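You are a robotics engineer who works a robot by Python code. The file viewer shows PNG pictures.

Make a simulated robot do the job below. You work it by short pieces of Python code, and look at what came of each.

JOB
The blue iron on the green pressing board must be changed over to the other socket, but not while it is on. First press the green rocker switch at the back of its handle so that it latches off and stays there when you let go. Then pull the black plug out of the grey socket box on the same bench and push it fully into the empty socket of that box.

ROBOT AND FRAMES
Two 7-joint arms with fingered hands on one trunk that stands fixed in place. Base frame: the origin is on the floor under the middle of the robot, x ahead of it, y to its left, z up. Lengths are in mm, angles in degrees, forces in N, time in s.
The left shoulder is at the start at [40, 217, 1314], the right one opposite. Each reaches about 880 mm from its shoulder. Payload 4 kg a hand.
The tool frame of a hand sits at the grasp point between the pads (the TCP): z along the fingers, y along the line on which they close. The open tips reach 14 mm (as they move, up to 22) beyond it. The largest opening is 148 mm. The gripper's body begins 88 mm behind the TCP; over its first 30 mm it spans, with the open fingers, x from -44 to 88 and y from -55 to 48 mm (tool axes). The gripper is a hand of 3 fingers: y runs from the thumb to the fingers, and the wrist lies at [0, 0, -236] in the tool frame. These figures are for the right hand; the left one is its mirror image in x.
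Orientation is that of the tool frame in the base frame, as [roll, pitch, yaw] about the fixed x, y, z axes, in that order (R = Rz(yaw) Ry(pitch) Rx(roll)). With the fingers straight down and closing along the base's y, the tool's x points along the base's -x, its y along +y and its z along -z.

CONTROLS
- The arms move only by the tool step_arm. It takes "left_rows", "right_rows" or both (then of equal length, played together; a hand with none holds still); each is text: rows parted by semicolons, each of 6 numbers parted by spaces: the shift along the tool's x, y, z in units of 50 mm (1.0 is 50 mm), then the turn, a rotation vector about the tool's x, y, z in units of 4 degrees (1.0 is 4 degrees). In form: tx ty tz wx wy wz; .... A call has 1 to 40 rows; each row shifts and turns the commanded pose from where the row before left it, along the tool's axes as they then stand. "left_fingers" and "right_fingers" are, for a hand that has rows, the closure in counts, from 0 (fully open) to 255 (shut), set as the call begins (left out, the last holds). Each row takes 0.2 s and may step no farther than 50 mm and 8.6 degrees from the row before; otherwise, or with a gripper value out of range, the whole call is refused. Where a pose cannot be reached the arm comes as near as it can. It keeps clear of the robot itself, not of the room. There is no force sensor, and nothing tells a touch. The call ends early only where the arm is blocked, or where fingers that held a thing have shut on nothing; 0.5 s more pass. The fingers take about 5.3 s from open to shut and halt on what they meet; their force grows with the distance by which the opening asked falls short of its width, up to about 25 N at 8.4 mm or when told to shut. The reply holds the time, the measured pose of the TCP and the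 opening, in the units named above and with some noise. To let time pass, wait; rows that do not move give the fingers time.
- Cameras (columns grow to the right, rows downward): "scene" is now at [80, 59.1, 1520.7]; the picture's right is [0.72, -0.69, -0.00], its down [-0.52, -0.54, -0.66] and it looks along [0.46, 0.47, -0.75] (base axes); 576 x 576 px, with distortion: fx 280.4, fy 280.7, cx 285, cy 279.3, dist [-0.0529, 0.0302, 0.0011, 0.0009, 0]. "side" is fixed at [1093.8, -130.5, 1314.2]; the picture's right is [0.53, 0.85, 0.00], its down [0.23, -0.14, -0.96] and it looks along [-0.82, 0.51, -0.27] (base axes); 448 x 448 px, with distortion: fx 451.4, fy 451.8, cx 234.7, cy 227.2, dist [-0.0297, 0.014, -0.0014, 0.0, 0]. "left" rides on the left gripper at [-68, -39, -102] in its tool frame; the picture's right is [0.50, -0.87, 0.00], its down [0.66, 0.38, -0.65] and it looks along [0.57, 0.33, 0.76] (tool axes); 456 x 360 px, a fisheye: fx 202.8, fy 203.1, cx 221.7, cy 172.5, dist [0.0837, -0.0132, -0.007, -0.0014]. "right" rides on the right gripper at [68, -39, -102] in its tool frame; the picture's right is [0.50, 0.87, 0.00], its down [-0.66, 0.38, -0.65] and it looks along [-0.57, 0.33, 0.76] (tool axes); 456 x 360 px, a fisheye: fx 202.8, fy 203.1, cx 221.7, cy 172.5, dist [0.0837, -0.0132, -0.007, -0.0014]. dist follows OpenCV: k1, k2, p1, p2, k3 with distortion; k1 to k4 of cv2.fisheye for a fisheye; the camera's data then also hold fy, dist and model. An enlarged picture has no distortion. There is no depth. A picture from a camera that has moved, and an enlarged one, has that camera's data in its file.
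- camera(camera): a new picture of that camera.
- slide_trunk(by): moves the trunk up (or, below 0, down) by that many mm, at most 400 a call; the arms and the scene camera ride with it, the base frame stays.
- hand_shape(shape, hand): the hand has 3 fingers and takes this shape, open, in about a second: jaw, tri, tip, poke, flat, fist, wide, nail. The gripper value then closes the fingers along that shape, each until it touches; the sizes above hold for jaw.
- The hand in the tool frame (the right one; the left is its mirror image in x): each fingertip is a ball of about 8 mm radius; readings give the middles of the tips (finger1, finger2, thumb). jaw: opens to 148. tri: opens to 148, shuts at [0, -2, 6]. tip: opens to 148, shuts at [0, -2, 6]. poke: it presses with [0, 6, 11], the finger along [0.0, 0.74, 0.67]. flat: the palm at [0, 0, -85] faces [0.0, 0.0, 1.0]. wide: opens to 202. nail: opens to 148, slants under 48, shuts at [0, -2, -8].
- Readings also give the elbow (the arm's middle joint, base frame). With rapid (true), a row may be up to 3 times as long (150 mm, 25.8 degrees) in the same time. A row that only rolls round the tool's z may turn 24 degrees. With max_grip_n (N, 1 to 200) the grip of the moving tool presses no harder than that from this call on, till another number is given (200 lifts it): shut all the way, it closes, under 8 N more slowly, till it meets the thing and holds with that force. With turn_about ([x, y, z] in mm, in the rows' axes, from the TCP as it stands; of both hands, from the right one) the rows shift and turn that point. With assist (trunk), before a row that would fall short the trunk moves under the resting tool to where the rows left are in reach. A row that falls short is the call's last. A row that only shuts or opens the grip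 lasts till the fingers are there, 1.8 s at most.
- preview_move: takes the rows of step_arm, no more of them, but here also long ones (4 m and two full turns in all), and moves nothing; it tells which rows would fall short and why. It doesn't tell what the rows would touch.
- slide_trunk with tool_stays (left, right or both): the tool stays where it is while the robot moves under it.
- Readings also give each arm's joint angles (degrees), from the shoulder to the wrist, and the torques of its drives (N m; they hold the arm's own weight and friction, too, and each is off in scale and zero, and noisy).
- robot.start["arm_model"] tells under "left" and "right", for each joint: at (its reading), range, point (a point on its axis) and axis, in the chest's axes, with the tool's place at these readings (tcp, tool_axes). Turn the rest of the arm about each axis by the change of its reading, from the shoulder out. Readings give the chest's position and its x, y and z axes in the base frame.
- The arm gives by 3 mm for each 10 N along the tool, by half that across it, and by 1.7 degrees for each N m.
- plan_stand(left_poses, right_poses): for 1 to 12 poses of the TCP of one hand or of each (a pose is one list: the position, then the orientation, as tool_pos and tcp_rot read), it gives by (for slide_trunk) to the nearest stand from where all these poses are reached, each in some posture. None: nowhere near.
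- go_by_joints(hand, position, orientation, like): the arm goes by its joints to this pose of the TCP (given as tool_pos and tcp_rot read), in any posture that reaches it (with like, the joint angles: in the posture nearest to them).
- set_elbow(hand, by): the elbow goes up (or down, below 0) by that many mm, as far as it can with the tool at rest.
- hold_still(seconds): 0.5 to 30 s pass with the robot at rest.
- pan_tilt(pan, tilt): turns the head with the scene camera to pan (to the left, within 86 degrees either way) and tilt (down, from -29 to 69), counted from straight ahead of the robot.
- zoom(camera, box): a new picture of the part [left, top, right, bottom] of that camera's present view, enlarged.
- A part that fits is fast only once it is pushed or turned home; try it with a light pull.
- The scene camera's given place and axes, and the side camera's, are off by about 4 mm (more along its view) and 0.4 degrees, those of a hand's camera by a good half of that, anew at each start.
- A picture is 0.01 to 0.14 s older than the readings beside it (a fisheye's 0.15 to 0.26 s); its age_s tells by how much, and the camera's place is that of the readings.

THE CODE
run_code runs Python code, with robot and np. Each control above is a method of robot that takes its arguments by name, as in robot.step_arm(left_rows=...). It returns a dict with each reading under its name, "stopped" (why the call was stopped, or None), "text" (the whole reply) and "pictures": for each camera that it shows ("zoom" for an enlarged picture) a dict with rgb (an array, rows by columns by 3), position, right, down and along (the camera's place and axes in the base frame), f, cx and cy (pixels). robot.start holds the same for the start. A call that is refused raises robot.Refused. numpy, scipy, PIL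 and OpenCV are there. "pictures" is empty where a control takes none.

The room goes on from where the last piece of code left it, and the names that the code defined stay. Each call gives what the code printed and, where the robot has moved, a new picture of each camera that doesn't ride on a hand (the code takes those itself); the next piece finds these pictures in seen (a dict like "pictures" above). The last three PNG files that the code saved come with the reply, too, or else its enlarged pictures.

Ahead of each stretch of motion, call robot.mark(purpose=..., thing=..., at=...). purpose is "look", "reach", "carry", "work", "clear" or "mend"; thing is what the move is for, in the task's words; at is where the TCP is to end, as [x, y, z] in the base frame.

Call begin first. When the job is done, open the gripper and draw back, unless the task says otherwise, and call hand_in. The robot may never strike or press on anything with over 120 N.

Request:
begin()

```text
The code runs in /workdir/runs/start0.
t: 0.0
left_tool_pos: [47.3, 504.0, 1349.8]
left_tcp_rot: [-179.9, -0.1, 179.9]
left_opening: 148.0
left_shape: jaw
left_fingertips: [[-71.3, 40.2, 6.0], [71.1, 41.2, 5.3], [-0.3, -81.8, 5.8]]
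left_joint angles: [131.3, 19.4, 45.8, 116.9, 6.5, 113.5, 79.6]
left_joint torques: [6.16, -6.69, -4.42, -4.2, -0.06, 0.08, 0.01]
left_elbow: [283.0, 357.3, 1554.5]
right_tool_pos: [382.3, 21.4, 1359.6]
right_tcp_rot: [180.0, -0.2, 180.0]
right_opening: 147.8
right_shape: jaw
right_fingertips: [[71.6, 41.5, 6.4], [-70.8, 41.4, 5.9], [0.0, -82.0, 6.6]]
right_joint angles: [125.2, 9.7, -83.2, 90.4, -98.9, 125.8, 132.0]
right_joint torques: [14.78, 2.71, 6.67, -3.47, 0.13, 0.26, 0.14]
right_elbow: [333.6, -249.2, 1527.0]
trunk travel left (down, up): [-484.0, 22.0]
chest position: [4.3, 2.5, 1313.8]
chest axes: [[1.0, 0.0004, -0.0034], [-0.0004, 1.0, -0.0015], [0.0034, 0.0015, 1.0]]
head pan, tilt: [46.0, 48.8]
at 0 s; pictures: scene, side
```

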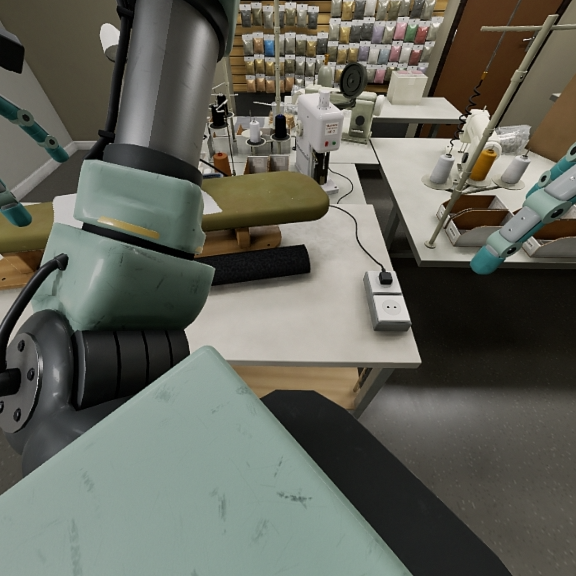

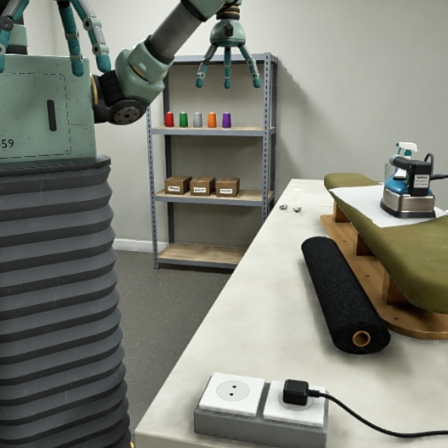

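```python
import numpy as np, json
from PIL import Image
print(robot.start.keys())
print(robot.start['arm_model'])
print({k:(v if k!='rgb' else v.shape) for k,v in robot.start['pictures']['side'].items()})
print({k:(v if k!='rgb' else v.shape) for k,v in robot.start['pictures']['scene'].items()})
z1=robot.zoom(camera='side',box=[370,135,448,225])
z2=robot.zoom(camera='side',box=[190,340,340,448])
z3=robot.zoom(camera='scene',box=[345,255,425,335])
for n,z in zip('123',[z1,z2,z3]):
    p=z['pictures']['zoom']; print({k:(v if k!='rgb' else v.shape) for k,v in p.items()})
    Image.fromarray(p['rgb']).save(f'z{n}.png')
```

```text
dict_keys(['stopped', 'text', 't', 'left_tool_pos', 'left_tcp_rot', 'left_opening', 'left_shape', 'left_fingertips', 'left_joint angles', 'left_joint torques', 'left_elbow', 'right_tool_pos', 'right_tcp_rot', 'right_opening', 'right_shape', 'right_fingertips', 'right_joint angles', 'right_joint torques', 'right_elbow', 'trunk travel left (down, up)', 'chest position', 'chest axes', 'head pan, tilt', 'pictures', 'arm_model'])
{'left': {'at': [131.25, 19.41, 45.77, 116.87, 6.53, 113.45, 79.61], 'range': [[-66.0, 170.0], [-23.0, 147.0], [-147.0, 147.0], [2.0, 144.0], [-164.0, 164.0], [-164.0, 164.0], [-172.0, 172.0]], 'point': [[35.5, 144.4, 1.2], [35.5, 214.6, 1.3], [113.0, 250.9, 69.7], [274.5, 355.9, 240.5], [205.6, 414.2, 266.2], [37.3, 499.7, 274.5], [37.6, 499.7, 219.5]], 'axis': [[0.0, -1.0, -0.0015], [-0.6619, -0.0011, 0.7496], [-0.707, -0.3314, -0.6248], [-0.3005, -0.659, 0.6895], [0.8906, -0.4526, -0.0444], [0.1533, -0.8524, 0.4999], [-0.005, -0.0013, 1.0]], 'slides': [False, False, False, False, False, False, False], 'tcp': [38.5, 500.0, 38.9], 'tool_axes': [[-1.0, 0.0005, -0.005], [0.0005, 1.0, 0.0013], [0.005, 0.0013, -1.0]]}, 'right':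 {'at': [125.21, 9.71, -83.18, 90.43, -98.94, 125.77, 132.03], 'range': [[-66.0, 170.0], [-23.0, 147.0], [-147.0, 147.0], [2.0, 144.0], [-164.0, 164.0], [-164.0, 164.0], [-172.0, 172.0]], 'point': [[35.5, -148.4, 0.7], [35.5, -218.6, 0.6], [123.6, -237.1, 63.2], [331.0, -251.1, 215.0], [360.6, -168.9, 249.2], [372.3, 16.1, 285.3], [372.5, 16.3, 230.3]], 'axis': [[0.0, -1.0, -0.0015], [0.5794, 0.0012, -0.815], [0.8034, -0.1696, 0.5708], [-0.5916, -0.1183, 0.7975], [0.0616, 0.9796, 0.1911], [-0.5772, 0.6447, -0.5013], [0.005, 0.0027, -1.0]], 'slides': [False, False, False, False, False, False, False], 'tcp': [373.4, 16.8, 49.6], 'tool_axes': [[-1.0, 0.0001, -0.005], [0.0001, 1.0, 0.0027], [0.005, 0.0027, -1.0]]}}
{'position': array([1093.8, -130.5, 1314.2]), 'right': array([0.5298, 0.8482, 0.    ]), 'down': array([ 0.2322, -0.145 , -0.9618]), 'along': array([-0.8158,  0.5095, -0.2737]), 'f': 451.4, 'cx': 234.7, 'cy': 227.2, 'fy': 451.8, 'dist': array([-0.0297,  0.014 , -0.0014,  0.    ,  0.    ]), 'model': 'radial', 'age_s': 0.062, 'rgb': (448, 448, 3)}
{'position': array([  80. ,   59.1, 1520.7]), 'right': array([ 0.7193, -0.6947, -0.0014]), 'down': array([-0.5247, -0.542 , -0.6565]), 'along': array([ 0.4553,  0.4729, -0.7544]), 'f': 280.4, 'cx': 285.0, 'cy': 279.3, 'fy': 280.7, 'dist': array([-0.0529,  0.0302,  0.0011,  0.0009,  0.    ]), 'model': 'radial', 'age_s': 0.032, 'rgb': (576, 576, 3)}
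{'position': array([1093.8, -130.5, 1314.2]), 'right': array([0.5298, 0.8482, 0.    ]), 'down': array([ 0.2322, -0.145 , -0.9618]), 'along': array([-0.8158,  0.5095, -0.2737]), 'f': 2234.4, 'cx': -643.2, 'cy': 458.0, 'age_s': 0.062, 'rgb': (448, 448, 3)}
{'position': array([1093.8, -130.5, 1314.2]), 'right': array([0.5298, 0.8482, 0.    ]), 'down': array([ 0.2322, -0.145 , -0.9618]), 'along': array([-0.8158,  0.5095, -0.2737]), 'f': 1336.3, 'cx': 133.3, 'cy': -257.2, 'age_s': 0.062, 'rgb': (448, 448, 3)}
{'position': array([  80. ,   59.1, 1520.7]), 'right': array([ 0.7193, -0.6947, -0.0014]), 'down': array([-0.5247, -0.542 , -0.6565]), 'along': array([ 0.4553,  0.4729, -0.7544]), 'f': 1983.5, 'cx': -425.4, 'cy': 176.2, 'age_s': 0.032, 'rgb': (576, 576, 3)}
at 0 s; pictures: z1.png, z2.png, z3.png
```

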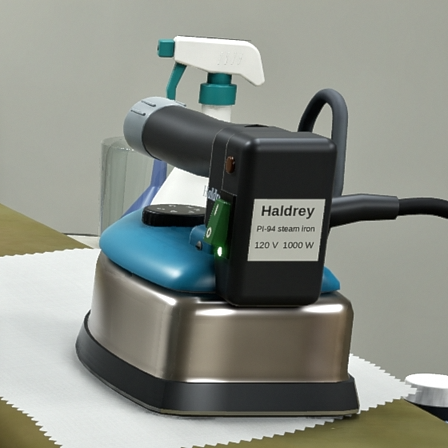

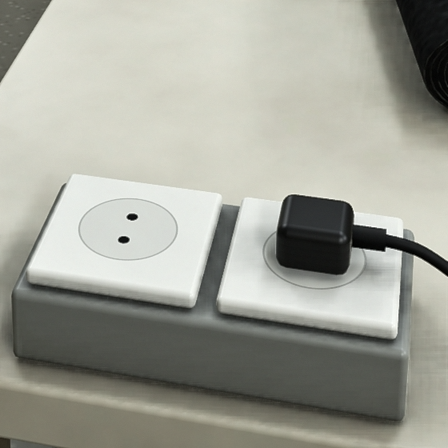

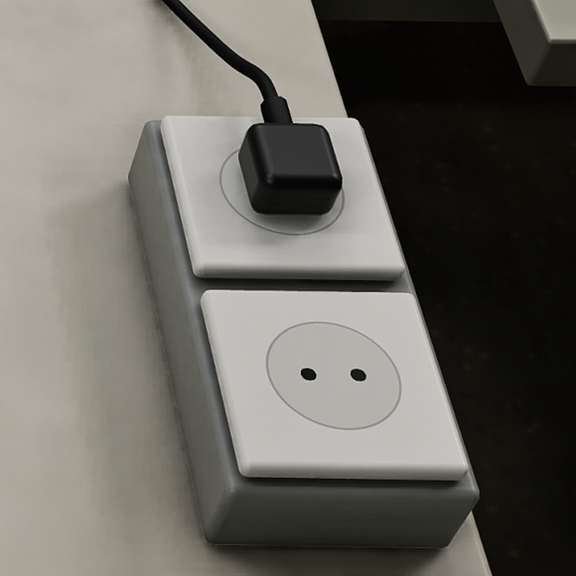

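```python
import cv2
from scipy.spatial.transform import Rotation as Rot
def ray(p,u,v):
    fx=p['f']; fy=p.get('fy',fx)
    K=np.array([[fx,0,p['cx']],[0,fy,p['cy']],[0,0,1.]])
    pt=np.array([[[u,v]]],float)
    if 'dist' in p and p['dist'] is not None:
        if p.get('model')=='radial': x,y=cv2.undistortPoints(pt,K,np.array(p['dist'],float))[0,0]
        else: x,y=cv2.fisheye.undistortPoints(pt,K,np.array(p['dist'],float))[0,0]
    else: x,y=(u-p['cx'])/fx,(v-p['cy'])/fy
    d=x*np.array(p['right'])+y*np.array(p['down'])+np.array(p['along'])
    return np.array(p['position'],float),d/np.linalg.norm(d)
def proj(p,X):
    X=np.atleast_2d(np.array(X,float))-np.array(p['position'])
    c=np.stack([X@p['right'],X@p['down'],X@p['along']],1)
    fx=p['f']; fy=p.get('fy',fx)
    K=np.array([[fx,0,p['cx']],[0,fy,p['cy']],[0,0,1.]])
    if 'dist' in p and p['dist'] is not None:
        if p.get('model')=='radial': return cv2.projectPoints(c,np.zeros(3),np.zeros(3),K,np.array(p['dist'],float))[0][:,0]
        return cv2.fisheye.projectPoints(c[:,None],np.zeros(3),np.zeros(3),K,np.array(p['dist'],float))[0][:,0]
    return np.stack([c[:,0]/c[:,2]*fx+p['cx'],c[:,1]/c[:,2]*fy+p['cy']],1)
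def tri(*rays):
    A=np.zeros((3,3));b=np.zeros(3)
    for o,d in rays:
        M=np.eye(3)-np.outer(d,d);A+=M;b+=M@o
    X=np.linalg.solve(A,b)
    return X,[round(float(np.linalg.norm(np.cross(X-o,d))),1) for o,d in rays]
def atz(r,z):
    o,d=r; return o+d*(z-o[2])/d[2]
np.set_printoptions(precision=1,suppress=True)
S=z2['pictures']['zoom'];C=z3['pictures']['zoom']
for n,a,b in [('holeA',(132,216.5),(308,374)),('holeB',(123.5,239.5),(358,374.5)),('plate near-left',(72,174),(238,466)),('plate',(27,268),(468,468)),('plate2 far',(401,219),(163,117)),('p2',(398,323),(358,118))]:
    print(n,tri(ray(S,*a),ray(C,*b)))
z4=robot.zoom(camera='side',box=[395,160,425,190])
Image.fromarray(z4['pictures']['zoom']['rgb']).resize((896,896),Image.BICUBIC).save('z1.png')
Image.fromarray(z1['pictures']['zoom']['rgb']).resize((896,896),Image.BICUBIC).save('z2.png')
```

```text
holeA (array([591.3, 182.7, 893.5]), [0.2, 0.2])
holeB (array([605. , 169.2, 893.5]), [0.2, 0.2])
plate near-left (array([538.4, 177.9, 890.4]), [0.8, 0.8])
plate (array([597.9, 118.4, 892.6]), [0.1, 0.1])
plate2 far (array([664.4, 300.3, 892.2]), [0.8, 0.8])
p2 (array([723.2, 242.2, 894.2]), [0.5, 0.5])
at 0 s; pictures: z1.png, z2.png
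```

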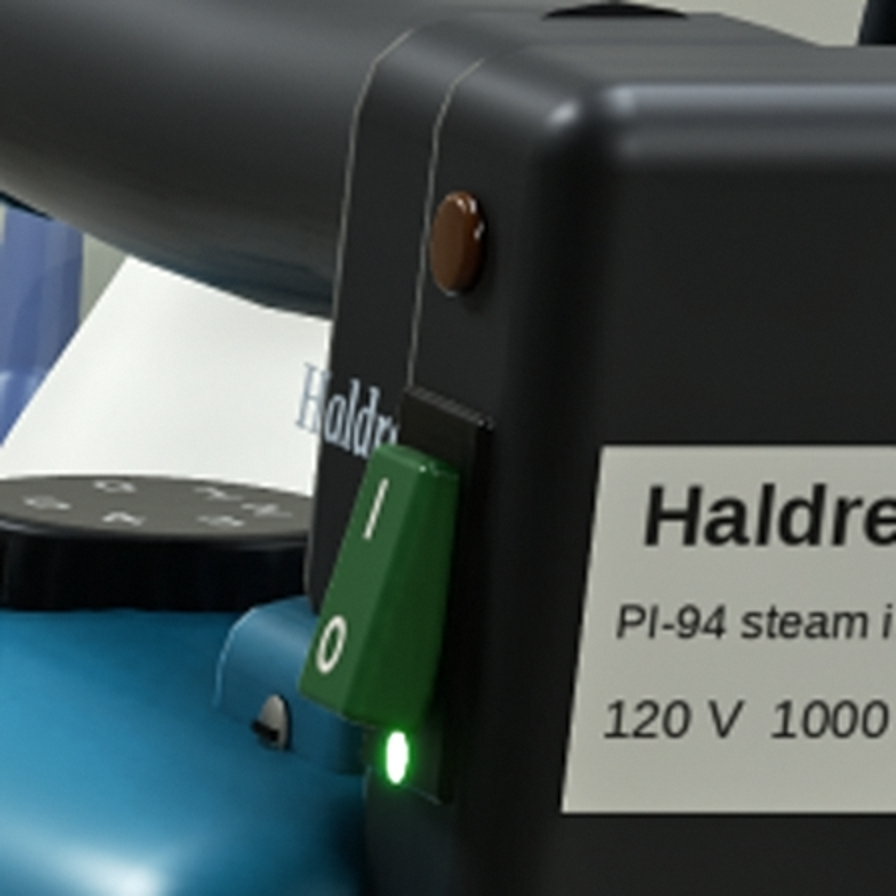

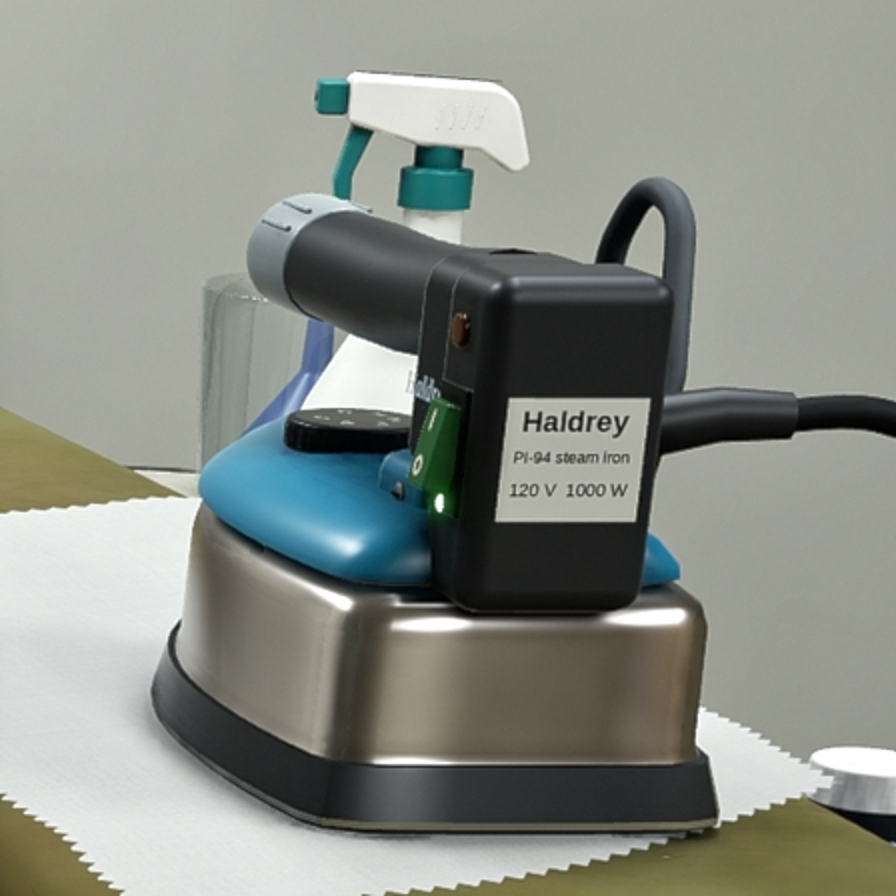

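```python
L0=robot.camera(camera='left')['pictures']['left'];R0=robot.camera(camera='right')['pictures']['right']
def show(p,n,s=2): 
    im=Image.fromarray(p['rgb']); im.resize((int(im.width*s),int(im.height*s)),Image.BICUBIC).save(n)
show(L0,'z1.png');show(R0,'z2.png');show(robot.start['pictures']['scene'],'z3.png')
print({k:v for k,v in L0.items() if k!='rgb'})
```

```text
{'position': array([ 115.7,  465.1, 1449.4]), 'right': array([-0.5, -0.9,  0. ]), 'down': array([-0.7,  0.4,  0.7]), 'along': array([-0.6,  0.3, -0.8]), 'f': 202.8, 'cx': 221.7, 'cy': 172.5, 'fy': 203.1, 'dist': array([ 0.1, -0. , -0. , -0. ]), 'model': 'fisheye', 'age_s': 0.204}
at 0 s; pictures: z1.png, z2.png, z3.png
```

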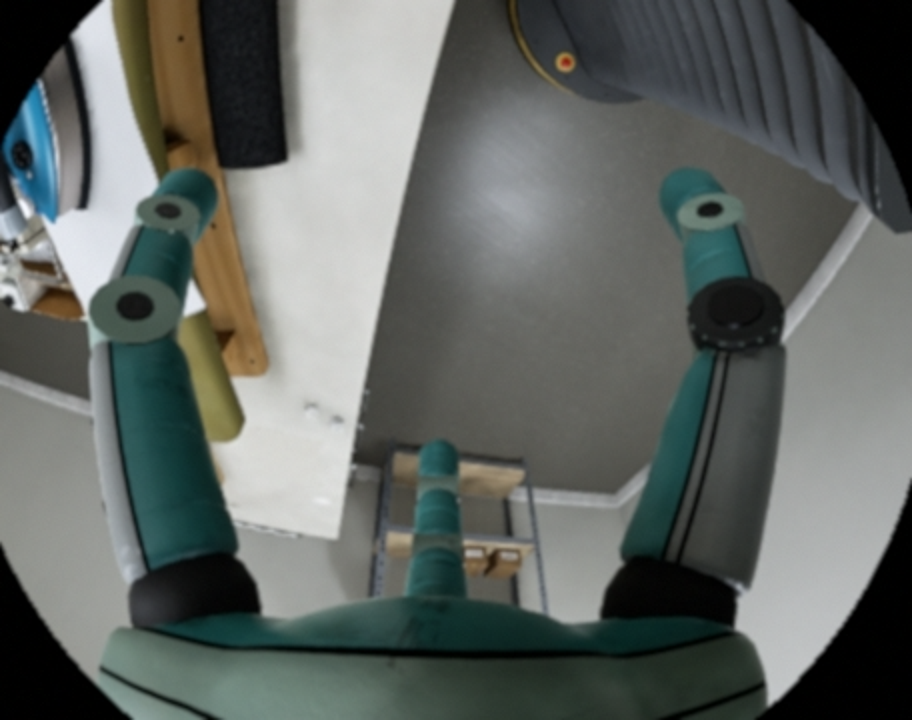

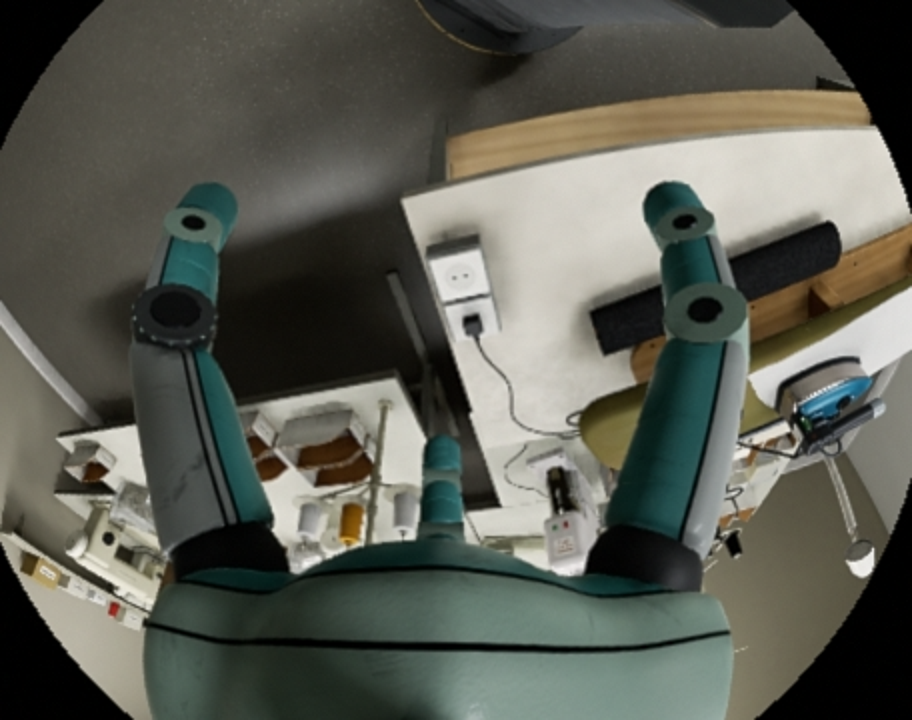

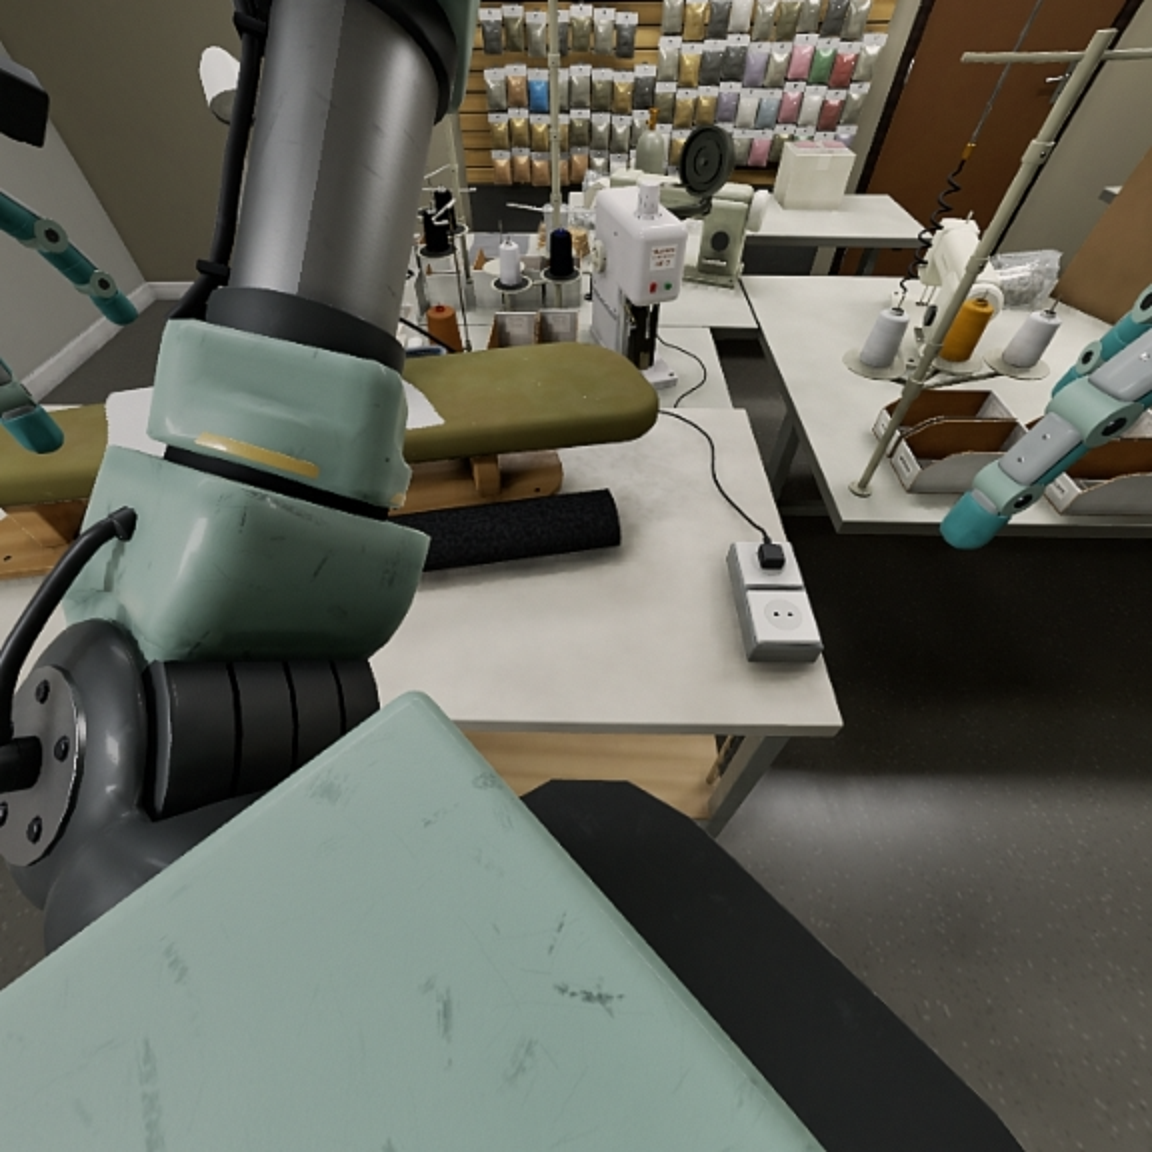

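```python
np.set_printoptions(precision=3,suppress=True)
Rz=robot.zoom(camera='right',box=[380,170,450,240])['pictures']['zoom']
Lz=robot.zoom(camera='left',box=[0,10,110,120])['pictures']['zoom']
print(Rz['rgb'].shape,{k:v for k,v in Rz.items() if k!='rgb'})
show(Rz,'z1.png');show(Lz,'z2.png')
```

```text
(456, 456, 3) {'position': array([ 315.7,  -18.2, 1462.3]), 'right': array([-0.501,  0.866,  0.001]), 'down': array([0.656, 0.379, 0.653]), 'along': array([ 0.565,  0.328, -0.757]), 'f': 477.0, 'cx': -444.1, 'cy': 99.5, 'age_s': 0.184}
at 0 s; pictures: z1.png, z2.png
```

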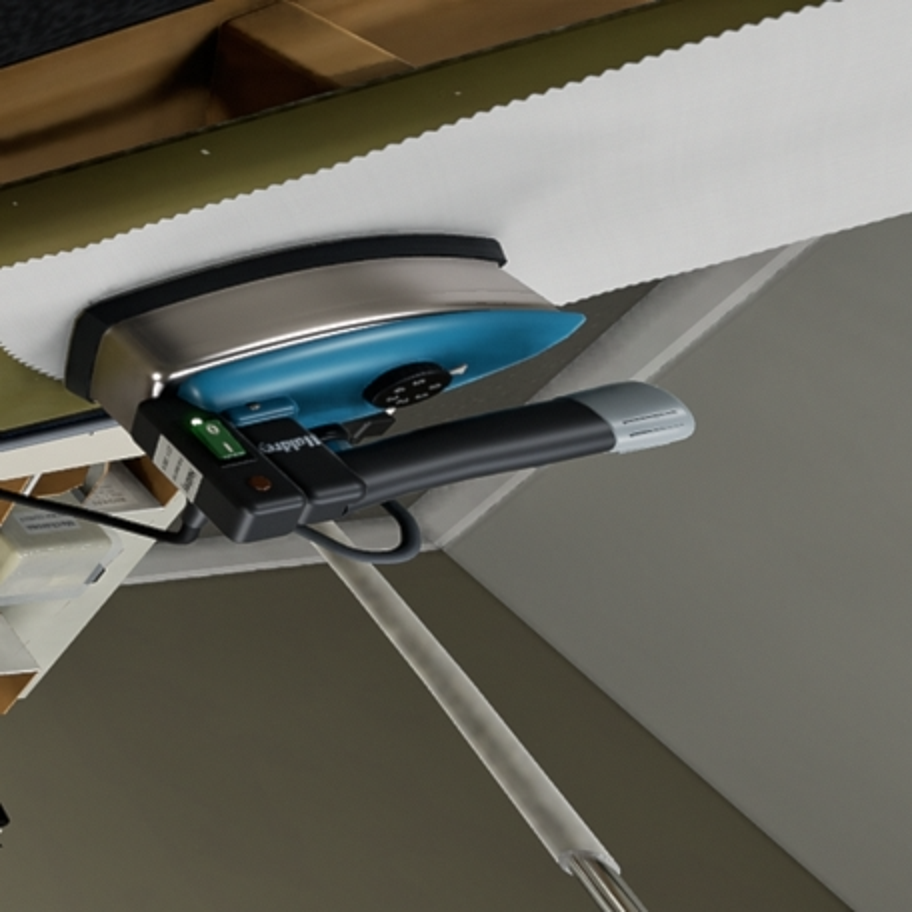

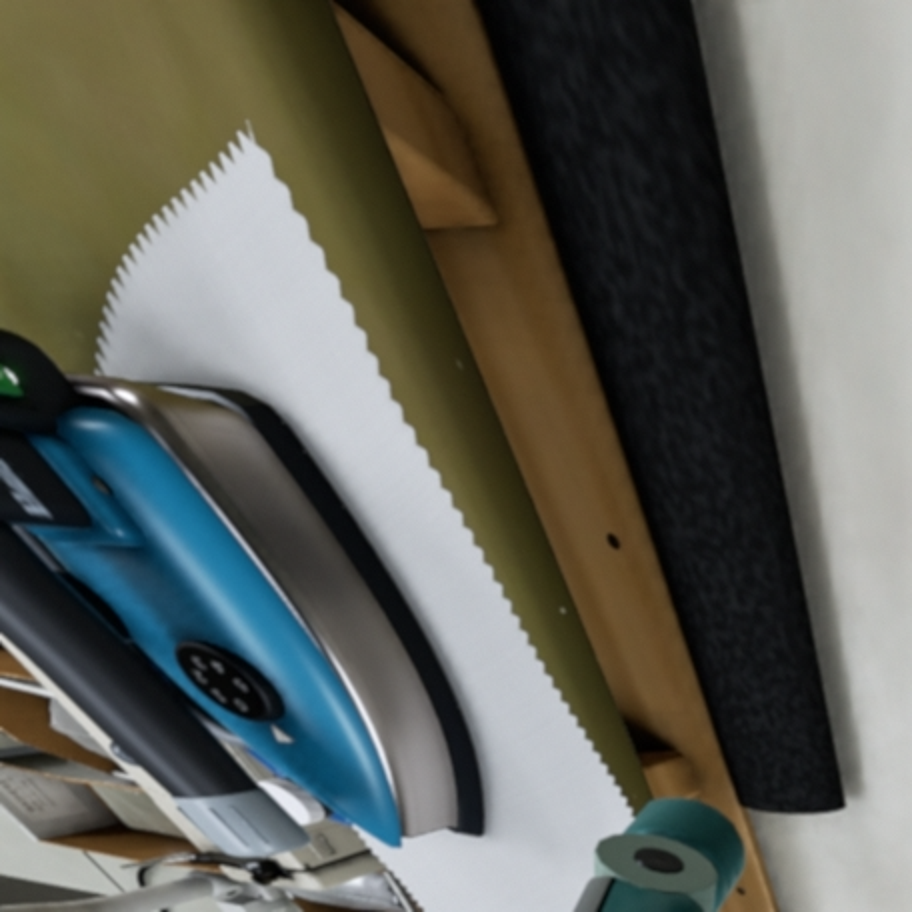

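```python
Rz2=robot.zoom(camera='right',box=[392,202,412,222])['pictures']['zoom']
show(Rz2,'z1.png')
print({k:v for k,v in Rz2.items() if k!='rgb'})
S4=z4['pictures']['zoom'];S1=z1['pictures']['zoom']
def r2(p,u,v,s=2): return ray(p,(u+.5)/s-.5,(v+.5)/s-.5)
print('lamp',tri(r2(S4,397,757),r2(Rz,197,422)),tri(r2(S4,397,757),r2(Rz,197,422),r2(Lz,15,381)))
print('O',tri(r2(S4,331,645),r2(Rz,213,429)))
print('I',tri(r2(S4,376,509),r2(Rz,227,447)))
print('brown',tri(r2(S4,453,243),r2(Rz,260,483)))
print('dial',tri(r2(S1,355,415),r2(Rz,412,390),r2(Lz,220,680)))
```

```text
{'position': array([ 315.7,  -18.2, 1462.3]), 'right': array([-0.501,  0.866,  0.001]), 'down': array([0.656, 0.379, 0.653]), 'along': array([ 0.565,  0.328, -0.757]), 'f': 1701.1, 'cx': -1735.5, 'cy': -205.1, 'age_s': 0.184}
lamp (array([ 402.28 ,  798.249, 1111.265]), [1.3, 1.3]) (array([ 400.916,  800.756, 1110.114]), [1.8, 1.8, 1.5])
O (array([ 398.643,  793.147, 1120.497]), [1.3, 1.3])
I (array([ 400.503,  794.5  , 1131.773]), [1.4, 1.4])
brown (array([ 402.421,  798.236, 1153.643]), [1.3, 1.3])
dial (array([ 322.826,  865.809, 1114.848]), [2.1, 2.1, 0.5])
at 0 s; pictures: z1.png
```

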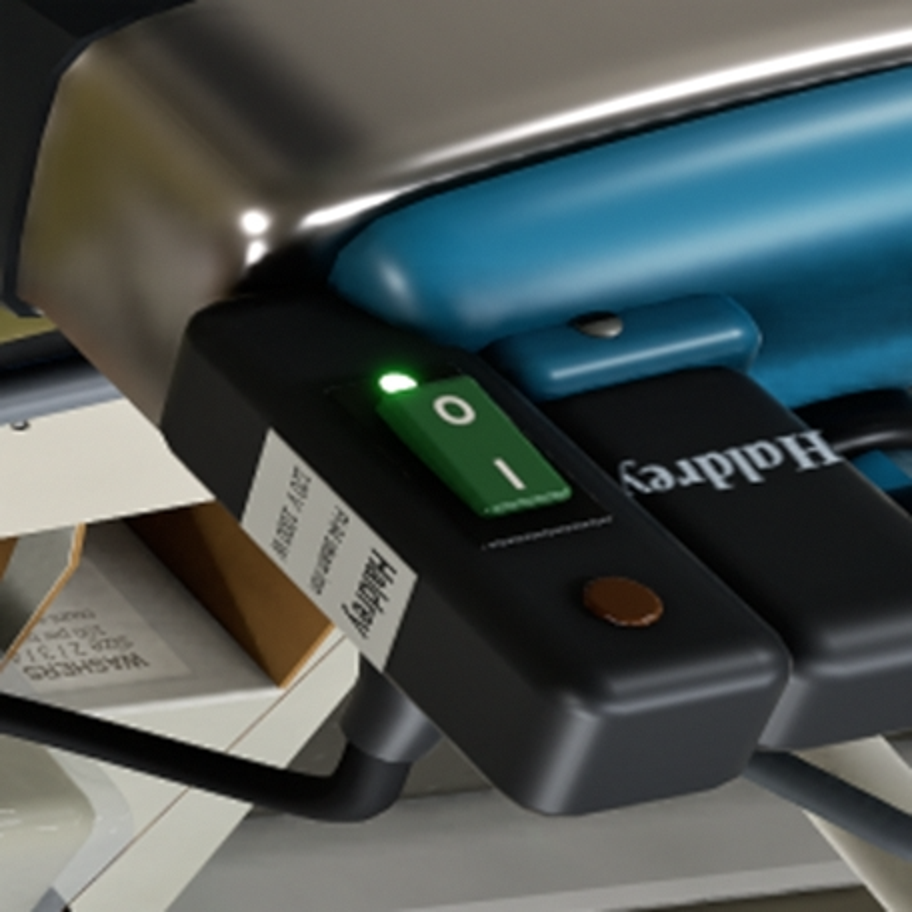

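```python
P={}
for n,a,b in [('TL',(509,397),(418,573)),('TR',(650,398),(381,672)),('BL',(496,521),(271,428)),('BR',(636,522),(241,524))]:
    P[n]=tri(r2(S1,*a),r2(Rz2,*b));print(n,P[n])
for n,a,b in [('lamp',(397,757),(397,382)),('O',(331,645),(454,410)),('I',(376,509),(510,473)),('brown',(453,243),(625,598)),('rk BL',(300,692),(470,378)),('rk BR',(347,717),(402,396)),('rk TL',(375,447),(571,490)),('rk TR',(421,467),(490,508)),('screw',(272,722),(598,323))]:
    P[n]=tri(r2(S4,*a),r2(Rz2,*b));print(n,P[n])
for a,b in [('TL','TR'),('BL','BR')]:
    d=P[b][0]-P[a][0];print(np.degrees(np.arctan2(d[1],d[0])),np.linalg.norm(d))
print('tip blue',tri(r2(Rz,586,317),r2(Lz,397,846)))
print('sole tip',tri(r2(Rz,499,240),r2(Lz,482,833)))
print('sole corner',tri(r2(S1,325,828),r2(Rz,84,308),r2(Lz,255,395)))
SC=robot.start['pictures']['scene'];SD=robot.start['pictures']['side']
print('bench corner',tri(r2(SC,843,725),ray(SD,135,431),r2(R0,402,201)))
print('cloth corner',tri(r2(SC,444,423),r2(Lz,248,125),ray(SD,381,228)))
for u,v in [(450,721),(843,725),(747,409)]: print(atz(r2(SC,u,v),850))
```

```text
TL (array([ 419.665,  796.256, 1139.612]), [1.6, 1.6])
TR (array([ 437.637,  824.945, 1139.559]), [1.4, 1.4])
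BL (array([ 419.907,  796.435, 1109.928]), [1.2, 1.2])
BR (array([ 437.456,  825.562, 1109.488]), [1.3, 1.3])
lamp (array([ 402.202,  798.252, 1111.118]), [1.4, 1.4])
O (array([ 398.825,  792.958, 1120.612]), [1.2, 1.2])
I (array([ 400.05 ,  795.161, 1131.726]), [1.3, 1.3])
brown (array([ 401.941,  798.754, 1153.36 ]), [1.5, 1.5])
rk BL (array([ 394.175,  795.886, 1115.832]), [1.1, 1.1])
rk BR (array([ 402.339,  791.528, 1115.656]), [0.9, 0.9])
rk TL (array([ 396.267,  799.23 , 1135.927]), [1.4, 1.4])
rk TR (array([ 405.385,  793.158, 1136.084]), [1.4, 1.4])
screw (array([ 377.582,  814.423, 1108.661]), [1.4, 1.4])
57.93569895196744 33.8542095967214
58.93103497959681 34.00843451979587
tip blue (array([ 245.34 ,  922.991, 1090.853]), [0.3, 0.3])
sole tip (array([ 236.176,  924.031, 1033.941]), [0.3, 0.3])
sole corner (array([ 398.306,  774.236, 1032.705]), [0.4, 2.2, 2.6])
bench corner (array([546.616,  38.6  , 843.696]), [2.5, 0.8, 3.1])
cloth corner (array([ 426.763,  683.287, 1030.531]), [3.9, 2.7, 2.0])
[184.757 390.    850.   ]
[539.829  37.381 850.   ]
[1037.799  522.044  850.   ]
at 0 s; pictures: none, as the robot has not moved
```

```python
from scipy.spatial.transform import Slerp
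np.set_printoptions(precision=2,suppress=True)
def R_of(rpy): return Rot.from_euler('xyz',rpy,degrees=True).as_matrix()
def rpy_of(R): return Rot.from_matrix(R).as_euler('xyz',degrees=True)
last=robot.start
def pose(hand,r=None):
    r=r or last
    return np.array(r[hand+'_tool_pos'],float),R_of(r[hand+'_tcp_rot'])
def rows_from(poses):
    out=[]
    for (p0,R0_),(p1,R1) in zip(poses[:-1],poses[1:]):
        t=R0_.T@(p1-p0)/50; w=np.degrees(Rot.from_matrix(R0_.T@R1).as_rotvec())/4
        out.append(' '.join(f'{v:.5f}' for v in np.r_[t,w]))
    return '; '.join(out)
def seg(a,b,n=None,ctrl=None,vmax=38,wmax=7,ease=True):
    p0,Ra=a;p1,Rb=b
    ang=np.degrees(Rot.from_matrix(Ra.T@Rb).magnitude())
    L=np.linalg.norm(p1-p0) if ctrl is None else np.linalg.norm(ctrl-p0)+np.linalg.norm(p1-ctrl)
    if n is None: n=max(1,int(np.ceil((1.35 if ease else 1)*max(L/vmax,ang/wmax))))
    sl=Slerp([0,1],Rot.from_matrix([Ra,Rb]));out=[]
    for k in range(n+1):
        u=k/n; s=(0.4*u+0.6*(3*u*u-2*u**3)) if ease else u
        s=min(max(s,0),1)
        p=p0+(p1-p0)*s if ctrl is None else (1-s)**2*p0+2*s*(1-s)*ctrl+s*s*p1
        out.append((p,sl(s).as_matrix()))
    return out
up=np.array([0,0,1.]);yw=np.radians(58.4);nn=np.array([np.cos(yw),np.sin(yw),0]);tt=np.array([-nn[1],nn[0],0])
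def Rpoke(t):
    t=np.radians(t);z=np.cos(t)*nn-np.sin(t)*up;y=np.sin(t)*nn+np.cos(t)*up
    return np.stack([np.cross(y,z),y,z],1)
Opt=np.array([398.6,793.2,1119.5])
for t in [15,25,35,48]:
    R=Rpoke(t)
    ball=Opt-nn*8
    tcp=ball-R@np.array([0,0,6.])
    ps=seg(pose('left'),(tcp-nn*70,R))
    ps+=seg(ps[-1],(tcp+nn*5,R))[1:]
    r=robot.preview_move(left_rows=rows_from(ps));print(t,len(ps),r['text'])
```

```text
15 20 every row is in reach
left fingertips at the last pose, as now bent (base frame): [[462.0, 762.0, 1161.0], [341.0, 836.0, 1161.0], [385.0, 772.0, 1042.0]]
25 20 every row is in reach
left fingertips at the last pose, as now bent (base frame): [[466.0, 767.0, 1158.0], [345.0, 842.0, 1158.0], [378.0, 760.0, 1047.0]]
35 20 every row is in reach
left fingertips at the last pose, as now bent (base frame): [[469.0, 773.0, 1155.0], [348.0, 847.0, 1155.0], [371.0, 750.0, 1054.0]]
48 20 every row is in reach
left fingertips at the last pose, as now bent (base frame): [[472.0, 779.0, 1149.0], [351.0, 853.0, 1149.0], [364.0, 738.0, 1066.0]]
at 0 s; pictures: scene, side
```

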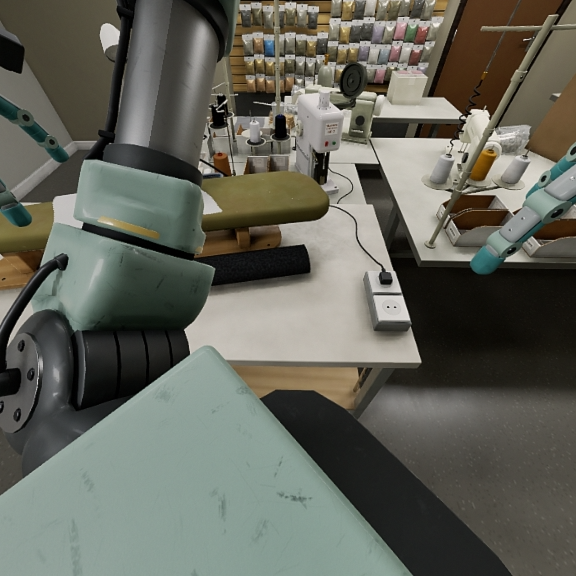

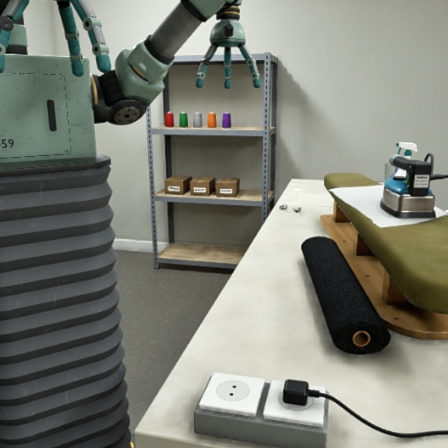

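```python
robot.mark(purpose='reach',thing='green rocker switch',at=[float(v) for v in (Opt-nn*70)])
last=robot.hand_shape(shape='poke',hand='left');print(last['text'])
L1=robot.camera(camera='left')['pictures']['left'];show(L1,'z1.png')
p=robot.zoom(camera='side',box=[170,0,290,120])['pictures']['zoom'];show(p,'z2.png')
```

```text
t: 1.6
left_tool_pos: [47.6, 503.9, 1349.4]
left_tcp_rot: [-179.8, -0.2, 179.9]
left_opening: 0.1
left_shape: poke
left_fingertips: [[-16.1, 9.4, -31.0], [15.3, 8.8, -30.6], [-0.5, 5.6, 4.7]]
left_joint angles: [131.2, 19.4, 45.8, 116.9, 6.5, 113.4, 79.6]
left_joint torques: [6.12, -7.07, -4.44, -4.24, -0.04, 0.09, 0.01]
left_elbow: [283.0, 357.3, 1554.5]
right_tool_pos: [382.5, 21.2, 1359.5]
right_tcp_rot: [-179.9, -0.3, 180.0]
right_opening: 147.8
right_shape: jaw
right_fingertips: [[71.6, 41.5, 6.4], [-70.8, 41.4, 5.9], [0.0, -82.0, 6.6]]
right_joint angles: [125.2, 9.7, -83.2, 90.3, -98.9, 125.8, 131.9]
right_joint torques: [14.29, 2.82, 6.62, -3.4, 0.14, 0.25, 0.16]
right_elbow: [333.6, -249.2, 1527.0]
trunk travel left (down, up): [-484.0, 22.0]
chest position: [4.3, 2.5, 1313.8]
chest axes: [[1.0, 0.0, -0.0034], [0.0, 1.0, -0.0015], [0.0034, 0.0015, 1.0]]
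head pan, tilt: [46.0, 48.8]
at 2 s; pictures: scene, side, z1.png, z2.png
```

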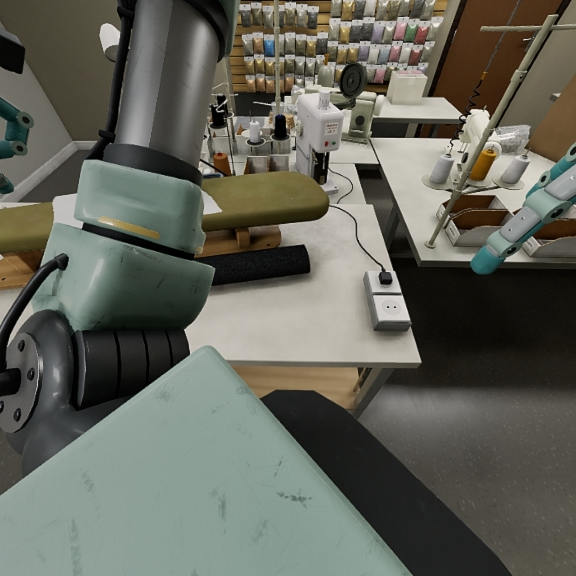

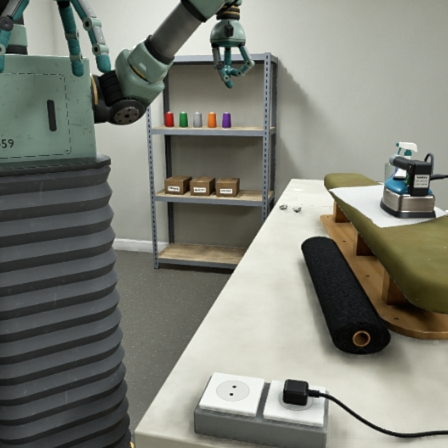

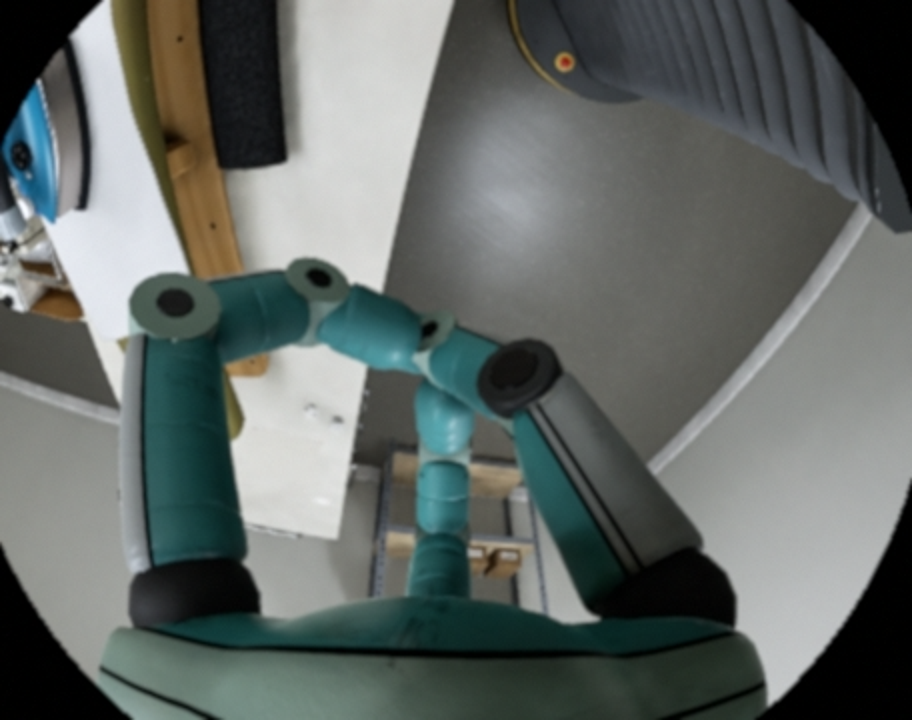

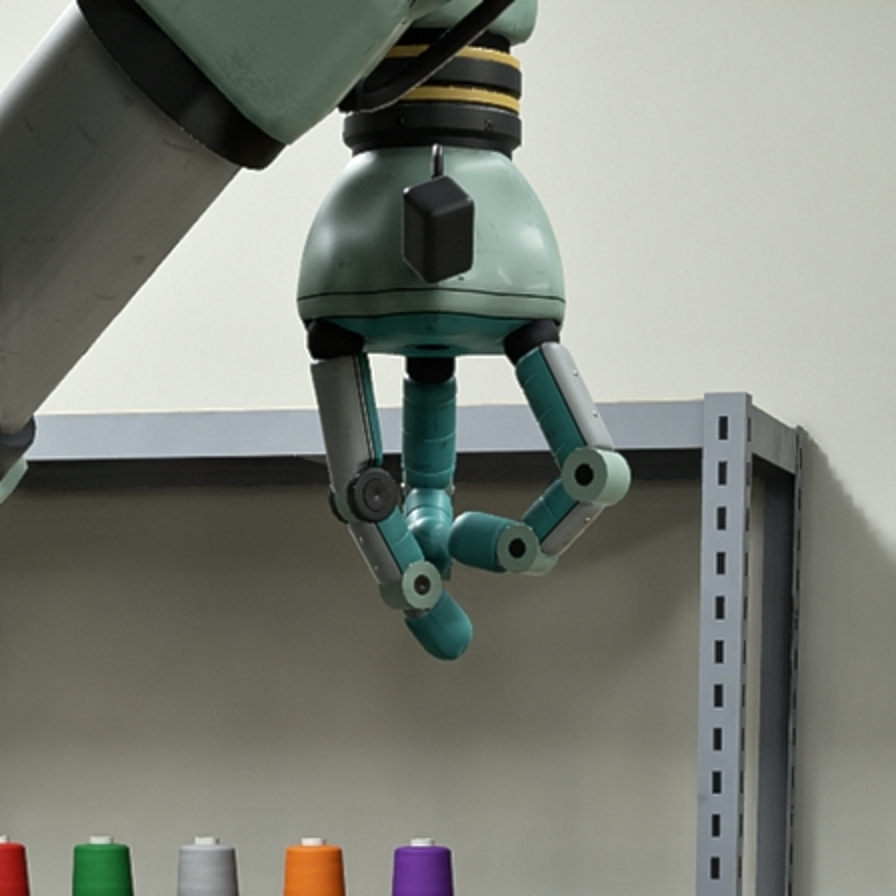

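```python
tipL=np.array([-0.3,5.7,4.7])
RP=Rpoke(35)
def tcp_for(gap,O=None):
    O=Opt if O is None else O
    return O-nn*(8+gap)-RP@tipL
cmd={'left':pose('left'),'right':pose('right')}
def run(hand,ps,**kw):
    global last
    last=robot.step_arm(**{hand+'_rows':rows_from(ps)},**kw)
    cmd[hand]=ps[-1]
    p,R=pose(hand)
    print('stopped',last['stopped'],'t',last['t'],'pos',p,'err',p-ps[-1][0],'rot err',np.degrees(Rot.from_matrix(R@ps[-1][1].T).as_rotvec()),'open',last[hand+'_opening'])
    print(' tips',last[hand+'_fingertips'],'q',last[hand+'_joint angles'],'tq',last[hand+'_joint torques'],'elbow',last[hand+'_elbow'])
    return last
goal=tcp_for(40)
ps=seg(cmd['left'],(goal,RP),ctrl=goal-nn*130+up*25)
print(len(ps),robot.preview_move(left_rows=rows_from(ps))['text'])
robot.mark(purpose='reach',thing='green rocker switch',at=[float(v) for v in goal])
run('left',ps)
print(last['pictures'].keys())
```

```text
19 every row is in reach
left fingertips at the last pose, as now bent (base frame): [[371.0, 721.0, 1146.0], [345.0, 737.0, 1146.0], [372.0, 752.0, 1121.0]]
stopped None t 6.5 pos [ 369.4  747.6 1119.3] err [-0.06  1.19  1.77] rot err [ 0.09 -0.05  0.2 ] open 0.1
 tips [[-16.8, 9.9, -32.4], [16.2, 10.4, -31.8], [-0.4, 0.1, 5.6]] q [55.0, 15.7, 74.3, 108.6, 128.9, 99.8, 106.6] tq [12.14, 7.62, -5.57, 3.23, 0.36, 0.02, -0.01] elbow [326.0, 342.7, 1124.0]
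dict_keys([])
at 6 s; pictures: scene, side
```

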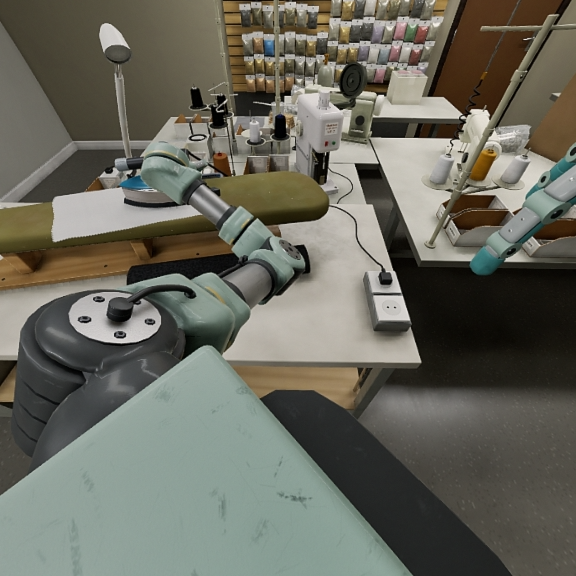

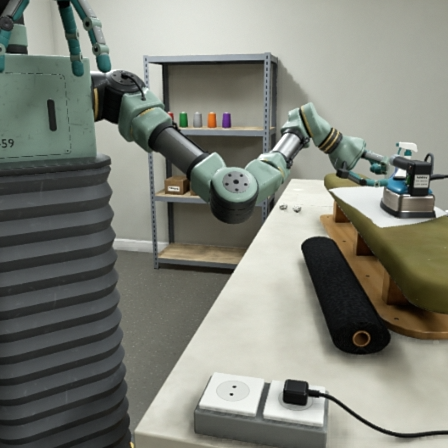

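```python
from PIL import ImageDraw
tipL=np.array([-0.2,0.1,5.7])
def overlay(p,name,pts,s=2,balls=()):
    im=Image.fromarray(p['rgb']);im=im.resize((im.width*s,im.height*s),Image.BICUBIC);d=ImageDraw.Draw(im)
    for X in pts:
        u,v=(proj(p,X)[0]+.5)*s-.5;d.line([u-5,v,u+5,v],fill='red');d.line([u,v-5,u,v+5],fill='red')
    for X,r in balls:
        a=X-p['position'];a/=np.linalg.norm(a);e1=np.cross(a,[0.3,0.1,1]);e1/=np.linalg.norm(e1);e2=np.cross(a,e1)
        for th in np.linspace(0,2*np.pi,30):
            u,v=(proj(p,X+r*(np.cos(th)*e1+np.sin(th)*e2))[0]+.5)*s-.5;d.ellipse([u-1,v-1,u+1,v+1],fill='yellow')
    im.save(name)
p_,R_=pose('left');ball=p_+R_@tipL;print(ball,(ball-Opt)@nn,(ball-Opt)@tt,ball[2]-Opt[2])
A=robot.zoom(camera='side',box=[370,155,420,205])['pictures']['zoom']
B=robot.zoom(camera='right',box=[390,190,425,225])['pictures']['zoom']
L2=robot.camera(camera='left')['pictures']['left']
u,v=proj(L2,Opt)[0];print(u,v)
Lz2=robot.zoom(camera='left',box=[int(u-60),int(v-50),int(u+60),int(v+70)])['pictures']['zoom']
for p,n in zip([A,B,Lz2],'123'): overlay(p,f'z{n}.png',[P['O'][0],P['brown'][0]],balls=[(ball,8)])
```

```text
[ 372.04  751.53 1116.12] -49.40638707059365 0.7931884259355787 -3.3792162910522165
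190.09910486247642 143.3784655403693
at 6 s; pictures: z1.png, z2.png, z3.png
```

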